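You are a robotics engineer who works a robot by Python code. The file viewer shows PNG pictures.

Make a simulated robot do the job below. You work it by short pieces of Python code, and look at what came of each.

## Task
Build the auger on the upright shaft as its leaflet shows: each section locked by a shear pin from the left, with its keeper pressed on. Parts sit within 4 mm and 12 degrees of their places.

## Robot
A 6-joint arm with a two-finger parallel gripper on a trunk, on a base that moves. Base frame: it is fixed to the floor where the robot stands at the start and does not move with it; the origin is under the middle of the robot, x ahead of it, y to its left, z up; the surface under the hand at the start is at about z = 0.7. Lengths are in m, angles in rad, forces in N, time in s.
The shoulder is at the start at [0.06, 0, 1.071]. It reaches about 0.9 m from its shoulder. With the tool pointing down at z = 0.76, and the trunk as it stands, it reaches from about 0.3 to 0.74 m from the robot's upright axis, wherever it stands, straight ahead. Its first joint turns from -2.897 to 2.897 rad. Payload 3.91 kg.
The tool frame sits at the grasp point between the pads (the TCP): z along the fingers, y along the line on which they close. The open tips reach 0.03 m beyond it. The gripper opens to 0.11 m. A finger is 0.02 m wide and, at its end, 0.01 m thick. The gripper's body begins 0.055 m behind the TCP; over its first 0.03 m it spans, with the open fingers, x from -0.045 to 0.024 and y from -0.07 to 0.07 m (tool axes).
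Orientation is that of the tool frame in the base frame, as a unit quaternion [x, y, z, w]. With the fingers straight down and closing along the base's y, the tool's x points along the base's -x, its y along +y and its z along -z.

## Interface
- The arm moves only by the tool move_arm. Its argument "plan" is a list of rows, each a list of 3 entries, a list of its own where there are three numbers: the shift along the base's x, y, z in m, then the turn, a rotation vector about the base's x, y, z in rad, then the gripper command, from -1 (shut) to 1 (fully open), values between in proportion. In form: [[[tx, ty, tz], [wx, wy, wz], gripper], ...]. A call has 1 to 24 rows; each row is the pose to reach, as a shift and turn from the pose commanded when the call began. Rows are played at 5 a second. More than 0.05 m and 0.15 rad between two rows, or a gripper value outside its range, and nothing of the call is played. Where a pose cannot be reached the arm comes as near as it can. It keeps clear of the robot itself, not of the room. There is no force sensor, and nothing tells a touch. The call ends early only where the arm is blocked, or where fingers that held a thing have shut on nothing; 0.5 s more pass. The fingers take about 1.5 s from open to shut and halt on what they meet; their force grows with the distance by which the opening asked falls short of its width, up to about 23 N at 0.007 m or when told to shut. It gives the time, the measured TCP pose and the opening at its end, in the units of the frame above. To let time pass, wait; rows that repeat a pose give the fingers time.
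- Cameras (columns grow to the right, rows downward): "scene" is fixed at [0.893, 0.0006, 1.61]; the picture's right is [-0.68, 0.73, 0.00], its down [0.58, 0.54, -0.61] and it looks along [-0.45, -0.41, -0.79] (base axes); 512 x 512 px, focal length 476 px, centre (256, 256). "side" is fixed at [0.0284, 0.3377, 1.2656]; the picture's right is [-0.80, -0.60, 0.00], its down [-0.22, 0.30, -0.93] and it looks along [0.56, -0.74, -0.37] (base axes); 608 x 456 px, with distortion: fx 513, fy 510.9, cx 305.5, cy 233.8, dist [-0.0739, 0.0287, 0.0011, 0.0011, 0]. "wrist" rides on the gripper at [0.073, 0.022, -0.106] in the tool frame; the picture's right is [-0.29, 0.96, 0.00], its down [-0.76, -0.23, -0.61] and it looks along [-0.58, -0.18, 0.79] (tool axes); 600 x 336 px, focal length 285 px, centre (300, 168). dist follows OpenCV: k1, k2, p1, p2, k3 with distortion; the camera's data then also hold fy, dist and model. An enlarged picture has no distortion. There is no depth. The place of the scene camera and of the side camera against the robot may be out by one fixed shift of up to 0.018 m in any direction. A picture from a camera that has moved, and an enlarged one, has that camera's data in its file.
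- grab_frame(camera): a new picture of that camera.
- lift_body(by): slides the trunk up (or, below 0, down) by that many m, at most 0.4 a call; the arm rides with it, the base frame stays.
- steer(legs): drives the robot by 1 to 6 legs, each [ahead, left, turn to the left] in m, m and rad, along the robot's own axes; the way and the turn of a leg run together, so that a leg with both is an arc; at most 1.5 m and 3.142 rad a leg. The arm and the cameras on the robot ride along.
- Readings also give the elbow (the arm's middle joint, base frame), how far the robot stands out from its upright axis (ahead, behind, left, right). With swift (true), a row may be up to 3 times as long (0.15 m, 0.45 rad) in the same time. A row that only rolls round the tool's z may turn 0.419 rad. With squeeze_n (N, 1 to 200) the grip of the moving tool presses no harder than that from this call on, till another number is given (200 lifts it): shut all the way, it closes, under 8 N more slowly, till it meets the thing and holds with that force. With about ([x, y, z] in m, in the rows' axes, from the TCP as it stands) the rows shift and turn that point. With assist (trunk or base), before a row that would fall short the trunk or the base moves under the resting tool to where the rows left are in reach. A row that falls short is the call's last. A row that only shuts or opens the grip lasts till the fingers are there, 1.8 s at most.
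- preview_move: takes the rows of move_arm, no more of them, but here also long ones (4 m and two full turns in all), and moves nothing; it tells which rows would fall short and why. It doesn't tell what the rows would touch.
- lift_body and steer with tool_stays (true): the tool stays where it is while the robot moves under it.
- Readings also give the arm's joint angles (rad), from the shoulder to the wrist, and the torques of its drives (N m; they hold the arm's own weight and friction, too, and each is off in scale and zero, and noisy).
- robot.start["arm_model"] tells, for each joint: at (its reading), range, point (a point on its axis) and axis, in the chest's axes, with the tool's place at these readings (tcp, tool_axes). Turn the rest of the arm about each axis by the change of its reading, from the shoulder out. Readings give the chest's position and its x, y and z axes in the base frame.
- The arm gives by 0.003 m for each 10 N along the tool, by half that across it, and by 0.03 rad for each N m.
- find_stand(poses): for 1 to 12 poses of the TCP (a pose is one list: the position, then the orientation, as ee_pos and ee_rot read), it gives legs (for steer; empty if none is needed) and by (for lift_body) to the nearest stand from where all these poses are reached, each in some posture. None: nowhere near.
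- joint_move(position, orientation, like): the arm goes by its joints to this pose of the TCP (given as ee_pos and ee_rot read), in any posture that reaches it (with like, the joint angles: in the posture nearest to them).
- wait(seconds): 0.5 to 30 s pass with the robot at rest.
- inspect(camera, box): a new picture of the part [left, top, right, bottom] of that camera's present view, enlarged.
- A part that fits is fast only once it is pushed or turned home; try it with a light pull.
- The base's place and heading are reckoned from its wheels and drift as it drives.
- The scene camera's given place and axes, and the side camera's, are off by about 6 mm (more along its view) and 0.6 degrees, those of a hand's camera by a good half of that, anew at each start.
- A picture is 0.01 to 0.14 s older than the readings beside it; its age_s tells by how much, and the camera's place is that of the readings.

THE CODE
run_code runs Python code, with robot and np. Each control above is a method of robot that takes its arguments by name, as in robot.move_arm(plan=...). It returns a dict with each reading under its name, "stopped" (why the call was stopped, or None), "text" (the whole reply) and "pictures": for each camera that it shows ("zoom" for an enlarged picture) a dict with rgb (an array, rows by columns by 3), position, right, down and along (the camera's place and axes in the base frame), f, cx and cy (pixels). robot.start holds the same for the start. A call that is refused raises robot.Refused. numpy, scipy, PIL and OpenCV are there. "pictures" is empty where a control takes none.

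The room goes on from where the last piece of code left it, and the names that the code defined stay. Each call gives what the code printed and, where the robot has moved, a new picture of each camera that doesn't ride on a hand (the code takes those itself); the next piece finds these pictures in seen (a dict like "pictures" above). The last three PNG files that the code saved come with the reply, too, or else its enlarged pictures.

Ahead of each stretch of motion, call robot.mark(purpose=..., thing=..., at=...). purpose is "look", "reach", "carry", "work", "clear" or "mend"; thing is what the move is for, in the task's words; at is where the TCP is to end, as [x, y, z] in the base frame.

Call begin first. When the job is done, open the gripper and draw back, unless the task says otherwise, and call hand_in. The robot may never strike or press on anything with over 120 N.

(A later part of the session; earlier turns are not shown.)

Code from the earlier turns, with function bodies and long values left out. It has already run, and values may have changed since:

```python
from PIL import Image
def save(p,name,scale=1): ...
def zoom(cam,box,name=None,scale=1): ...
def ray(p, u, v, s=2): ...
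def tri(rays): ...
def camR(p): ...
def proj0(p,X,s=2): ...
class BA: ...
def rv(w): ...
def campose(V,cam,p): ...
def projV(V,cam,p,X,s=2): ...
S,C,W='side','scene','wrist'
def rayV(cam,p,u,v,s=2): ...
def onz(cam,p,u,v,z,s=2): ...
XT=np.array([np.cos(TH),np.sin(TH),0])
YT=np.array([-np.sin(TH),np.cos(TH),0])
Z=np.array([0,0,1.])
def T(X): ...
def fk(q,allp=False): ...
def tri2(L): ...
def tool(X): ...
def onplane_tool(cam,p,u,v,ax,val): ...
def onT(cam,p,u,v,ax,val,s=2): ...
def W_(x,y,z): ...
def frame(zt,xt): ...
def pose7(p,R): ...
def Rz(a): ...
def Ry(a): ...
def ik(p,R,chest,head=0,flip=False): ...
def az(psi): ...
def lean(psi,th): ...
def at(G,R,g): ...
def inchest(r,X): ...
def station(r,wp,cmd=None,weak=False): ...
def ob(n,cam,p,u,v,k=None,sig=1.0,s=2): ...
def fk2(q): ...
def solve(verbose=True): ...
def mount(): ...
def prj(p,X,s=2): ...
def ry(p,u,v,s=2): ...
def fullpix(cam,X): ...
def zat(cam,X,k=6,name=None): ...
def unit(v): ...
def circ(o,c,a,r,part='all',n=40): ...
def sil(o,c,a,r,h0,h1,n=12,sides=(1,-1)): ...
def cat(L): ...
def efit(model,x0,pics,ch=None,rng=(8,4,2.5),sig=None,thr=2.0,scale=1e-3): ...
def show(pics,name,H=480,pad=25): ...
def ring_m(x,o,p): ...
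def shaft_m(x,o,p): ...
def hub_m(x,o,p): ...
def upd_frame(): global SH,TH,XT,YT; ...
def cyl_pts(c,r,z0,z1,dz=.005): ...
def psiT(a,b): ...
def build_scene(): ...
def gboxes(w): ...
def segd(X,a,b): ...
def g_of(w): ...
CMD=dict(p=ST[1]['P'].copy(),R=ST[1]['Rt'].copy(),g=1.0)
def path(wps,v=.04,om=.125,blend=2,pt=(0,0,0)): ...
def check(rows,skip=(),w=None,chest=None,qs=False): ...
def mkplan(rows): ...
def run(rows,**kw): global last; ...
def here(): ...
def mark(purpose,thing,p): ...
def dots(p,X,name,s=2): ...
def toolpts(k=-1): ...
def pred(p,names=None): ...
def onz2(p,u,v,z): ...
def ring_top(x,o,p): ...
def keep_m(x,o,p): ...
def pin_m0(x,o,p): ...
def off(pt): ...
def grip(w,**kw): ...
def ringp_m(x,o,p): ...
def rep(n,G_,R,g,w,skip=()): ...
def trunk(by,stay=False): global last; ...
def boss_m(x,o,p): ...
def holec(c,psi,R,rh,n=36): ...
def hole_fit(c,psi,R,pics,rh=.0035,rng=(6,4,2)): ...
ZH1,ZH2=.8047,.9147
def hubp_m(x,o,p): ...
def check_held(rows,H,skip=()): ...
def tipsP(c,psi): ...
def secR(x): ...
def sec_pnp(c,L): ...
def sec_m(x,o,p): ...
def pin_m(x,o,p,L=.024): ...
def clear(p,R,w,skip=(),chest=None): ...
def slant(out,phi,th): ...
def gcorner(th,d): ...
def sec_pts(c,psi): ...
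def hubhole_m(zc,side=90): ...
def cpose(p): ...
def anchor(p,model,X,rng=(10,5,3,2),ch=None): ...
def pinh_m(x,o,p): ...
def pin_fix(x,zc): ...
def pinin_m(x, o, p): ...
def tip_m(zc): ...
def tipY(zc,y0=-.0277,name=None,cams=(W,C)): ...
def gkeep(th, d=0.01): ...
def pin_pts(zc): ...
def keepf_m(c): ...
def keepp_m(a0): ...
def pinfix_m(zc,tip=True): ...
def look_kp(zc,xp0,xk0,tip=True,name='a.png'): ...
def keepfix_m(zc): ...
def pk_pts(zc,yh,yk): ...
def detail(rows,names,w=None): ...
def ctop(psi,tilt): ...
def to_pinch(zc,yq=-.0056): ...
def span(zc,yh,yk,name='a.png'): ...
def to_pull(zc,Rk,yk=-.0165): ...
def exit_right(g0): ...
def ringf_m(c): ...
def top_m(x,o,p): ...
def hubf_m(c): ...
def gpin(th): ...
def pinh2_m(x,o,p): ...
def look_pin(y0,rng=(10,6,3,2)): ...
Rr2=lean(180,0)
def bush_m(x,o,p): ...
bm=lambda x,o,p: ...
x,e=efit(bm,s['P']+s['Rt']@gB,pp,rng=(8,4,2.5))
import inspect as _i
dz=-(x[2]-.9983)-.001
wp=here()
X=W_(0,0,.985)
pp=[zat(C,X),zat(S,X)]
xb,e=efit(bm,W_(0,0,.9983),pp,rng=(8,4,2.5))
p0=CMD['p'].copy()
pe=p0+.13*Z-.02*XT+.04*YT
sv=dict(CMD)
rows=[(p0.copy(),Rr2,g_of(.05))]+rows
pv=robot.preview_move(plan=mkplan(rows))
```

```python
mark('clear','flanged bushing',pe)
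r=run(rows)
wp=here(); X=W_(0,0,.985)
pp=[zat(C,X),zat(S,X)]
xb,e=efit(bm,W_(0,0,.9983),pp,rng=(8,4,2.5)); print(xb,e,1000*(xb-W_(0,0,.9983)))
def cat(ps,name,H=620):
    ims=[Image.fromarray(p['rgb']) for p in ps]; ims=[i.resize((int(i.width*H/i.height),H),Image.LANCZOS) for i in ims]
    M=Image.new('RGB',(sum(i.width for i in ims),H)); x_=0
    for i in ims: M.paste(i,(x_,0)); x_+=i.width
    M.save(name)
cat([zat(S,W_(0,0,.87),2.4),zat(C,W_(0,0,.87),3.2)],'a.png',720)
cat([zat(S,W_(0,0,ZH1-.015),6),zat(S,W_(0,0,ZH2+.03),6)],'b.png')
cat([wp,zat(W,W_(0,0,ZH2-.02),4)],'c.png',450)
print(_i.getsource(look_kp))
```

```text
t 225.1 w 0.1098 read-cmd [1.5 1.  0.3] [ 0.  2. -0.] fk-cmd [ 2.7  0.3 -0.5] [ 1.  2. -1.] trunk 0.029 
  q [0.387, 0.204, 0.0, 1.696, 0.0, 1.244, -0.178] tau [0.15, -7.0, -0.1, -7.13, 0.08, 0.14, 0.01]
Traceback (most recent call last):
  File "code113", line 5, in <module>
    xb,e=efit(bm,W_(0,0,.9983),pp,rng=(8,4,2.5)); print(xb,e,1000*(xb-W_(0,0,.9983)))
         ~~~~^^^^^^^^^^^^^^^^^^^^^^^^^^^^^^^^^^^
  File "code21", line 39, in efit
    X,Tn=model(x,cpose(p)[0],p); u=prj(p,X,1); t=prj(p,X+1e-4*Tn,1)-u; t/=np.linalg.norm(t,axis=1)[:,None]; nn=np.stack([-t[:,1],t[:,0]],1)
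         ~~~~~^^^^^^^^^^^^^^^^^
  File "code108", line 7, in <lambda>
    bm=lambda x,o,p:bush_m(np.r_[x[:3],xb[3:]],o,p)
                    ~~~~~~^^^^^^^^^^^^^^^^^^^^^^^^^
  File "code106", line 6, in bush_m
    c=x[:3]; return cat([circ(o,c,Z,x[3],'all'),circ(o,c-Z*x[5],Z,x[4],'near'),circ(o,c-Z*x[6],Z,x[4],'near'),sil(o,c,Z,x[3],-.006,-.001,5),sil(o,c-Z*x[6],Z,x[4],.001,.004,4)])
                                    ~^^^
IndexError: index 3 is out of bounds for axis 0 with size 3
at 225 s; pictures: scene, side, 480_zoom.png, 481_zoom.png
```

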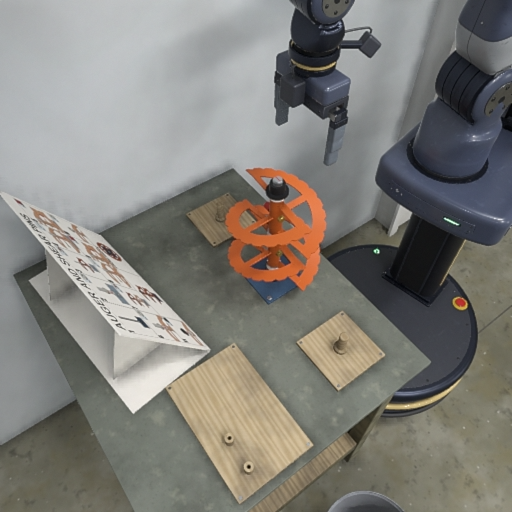

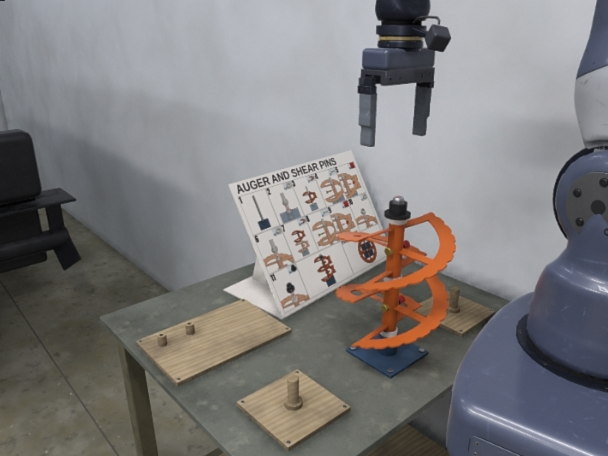

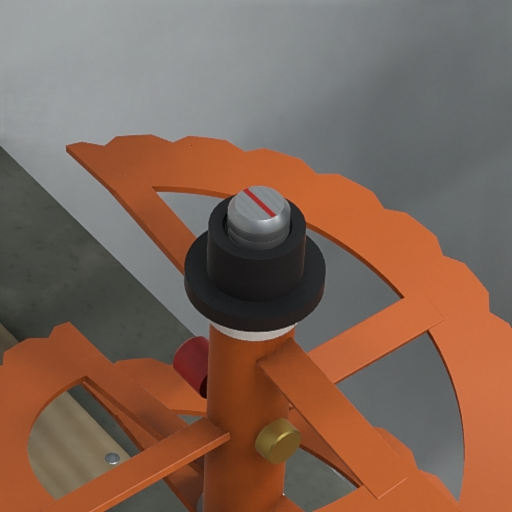

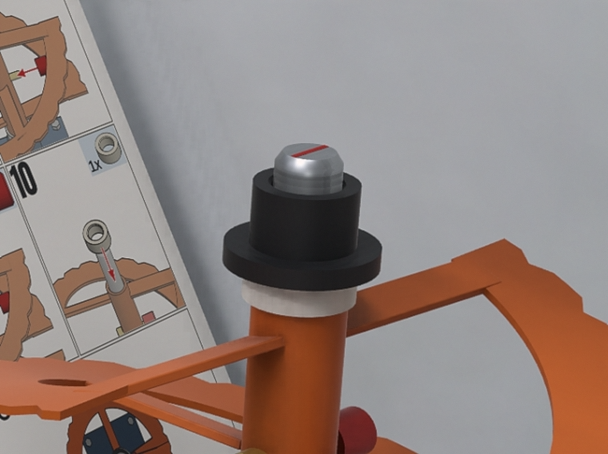

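```python
def side_by(ps,name,H=620):
    ims=[Image.fromarray(p['rgb']) for p in ps]; ims=[i.resize((int(i.width*H/i.height),H),Image.LANCZOS) for i in ims]
    M=Image.new('RGB',(sum(i.width for i in ims),H)); x_=0
    for i in ims: M.paste(i,(x_,0)); x_+=i.width
    M.save(name)
A=[zat(S,W_(0,0,.87),2.2),zat(C,W_(0,0,.87),3.2)]
B=[zat(S,W_(0,0,ZH1-.015),6),zat(S,W_(0,0,ZH2-.01),6)]
Cc=[wp,zat(W,W_(0,0,ZH2-.02),4)]
side_by(A,'a.png',720); side_by(B,'b.png'); side_by(Cc,'c.png',450)
```

```text
at 225 s; pictures: a.png, b.png, c.png
```

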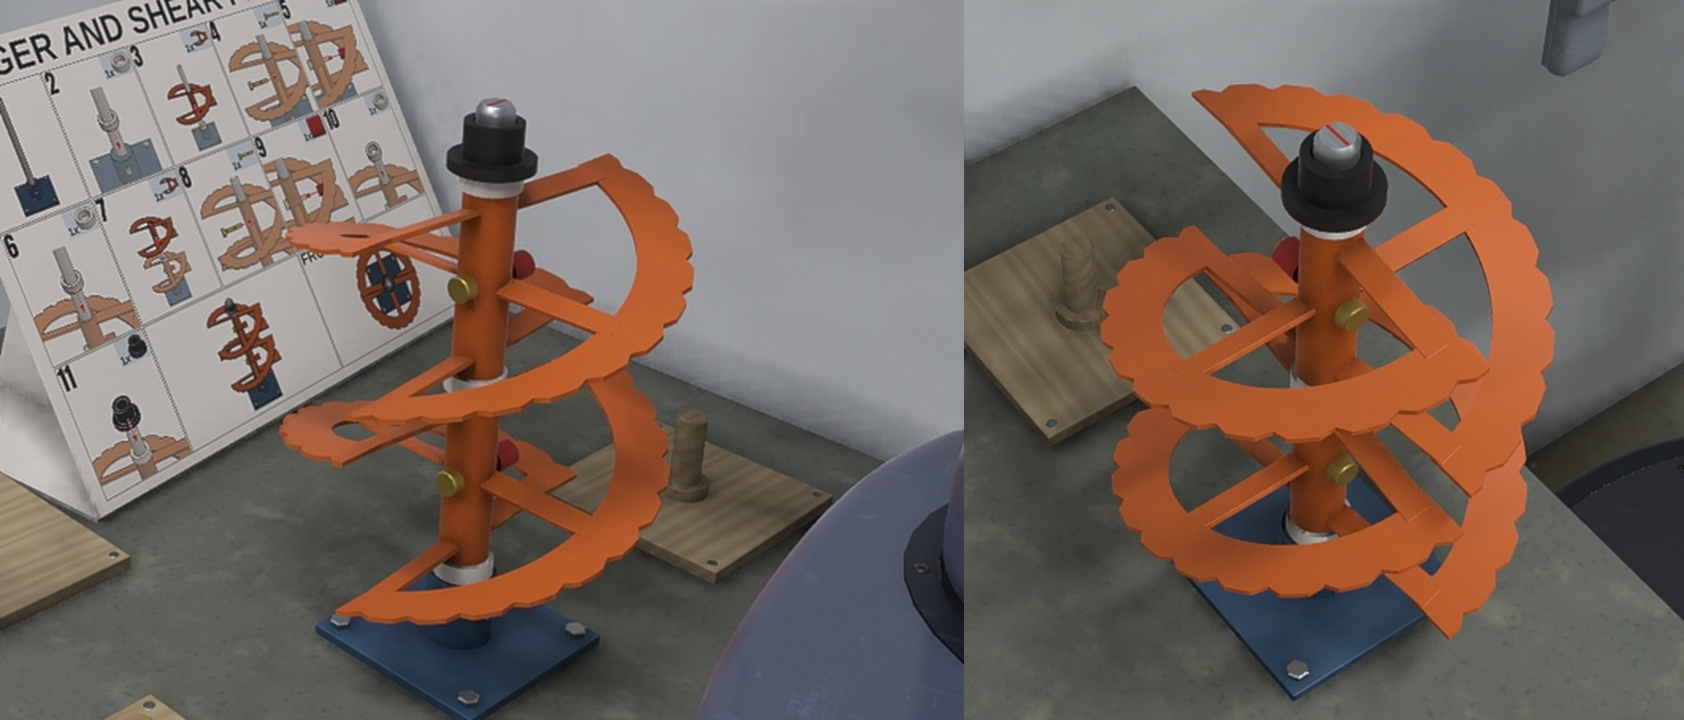

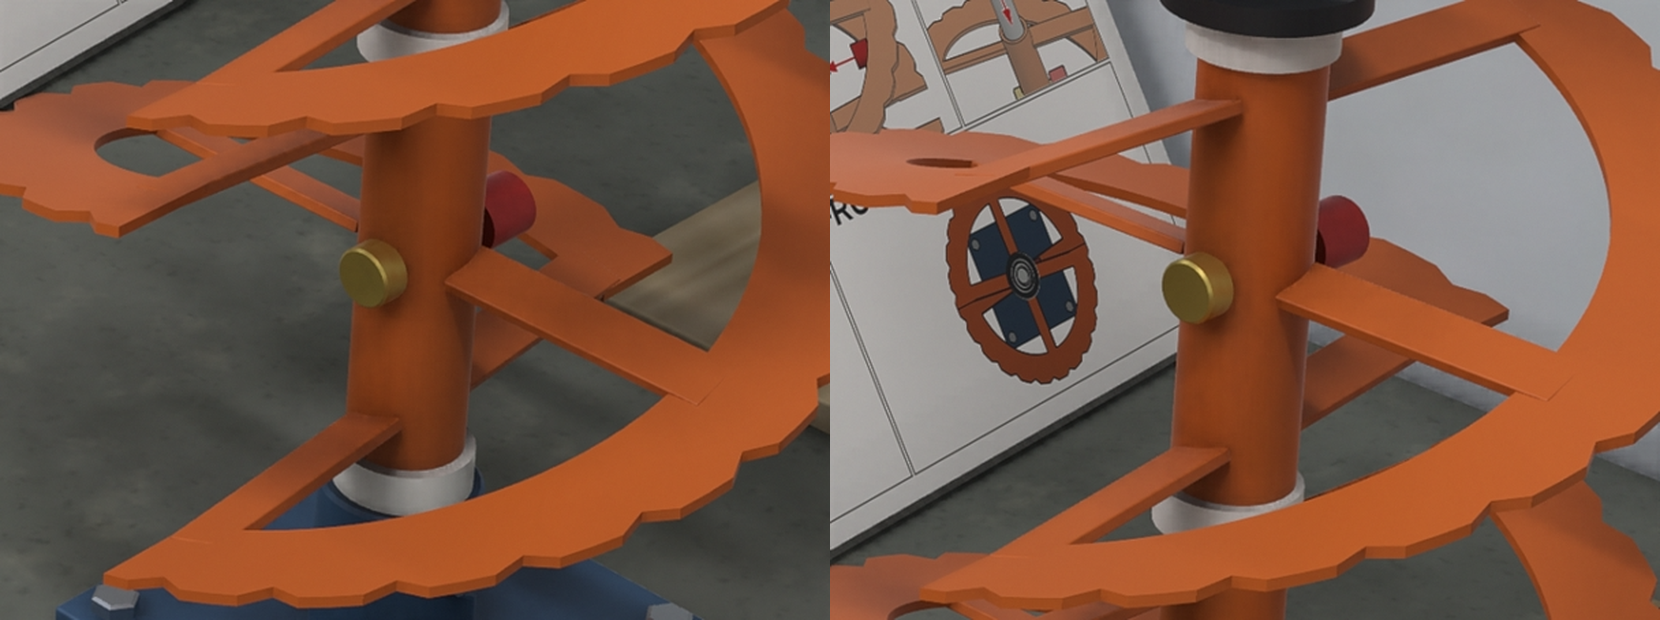

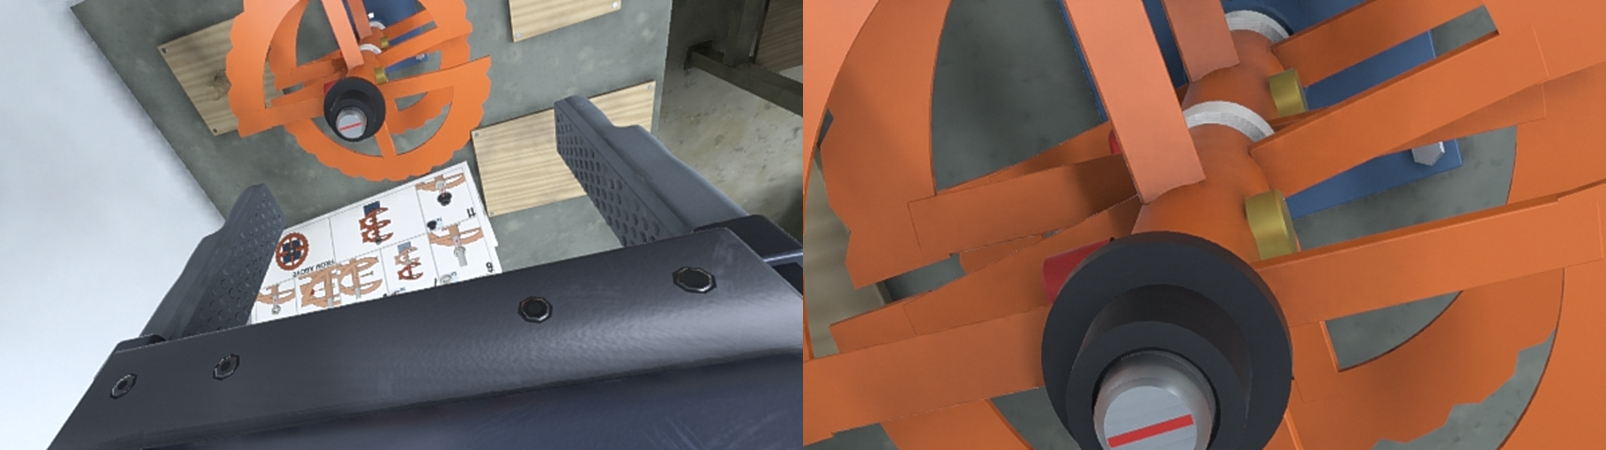

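Request:
hand_in()

```text
Handed in.
```

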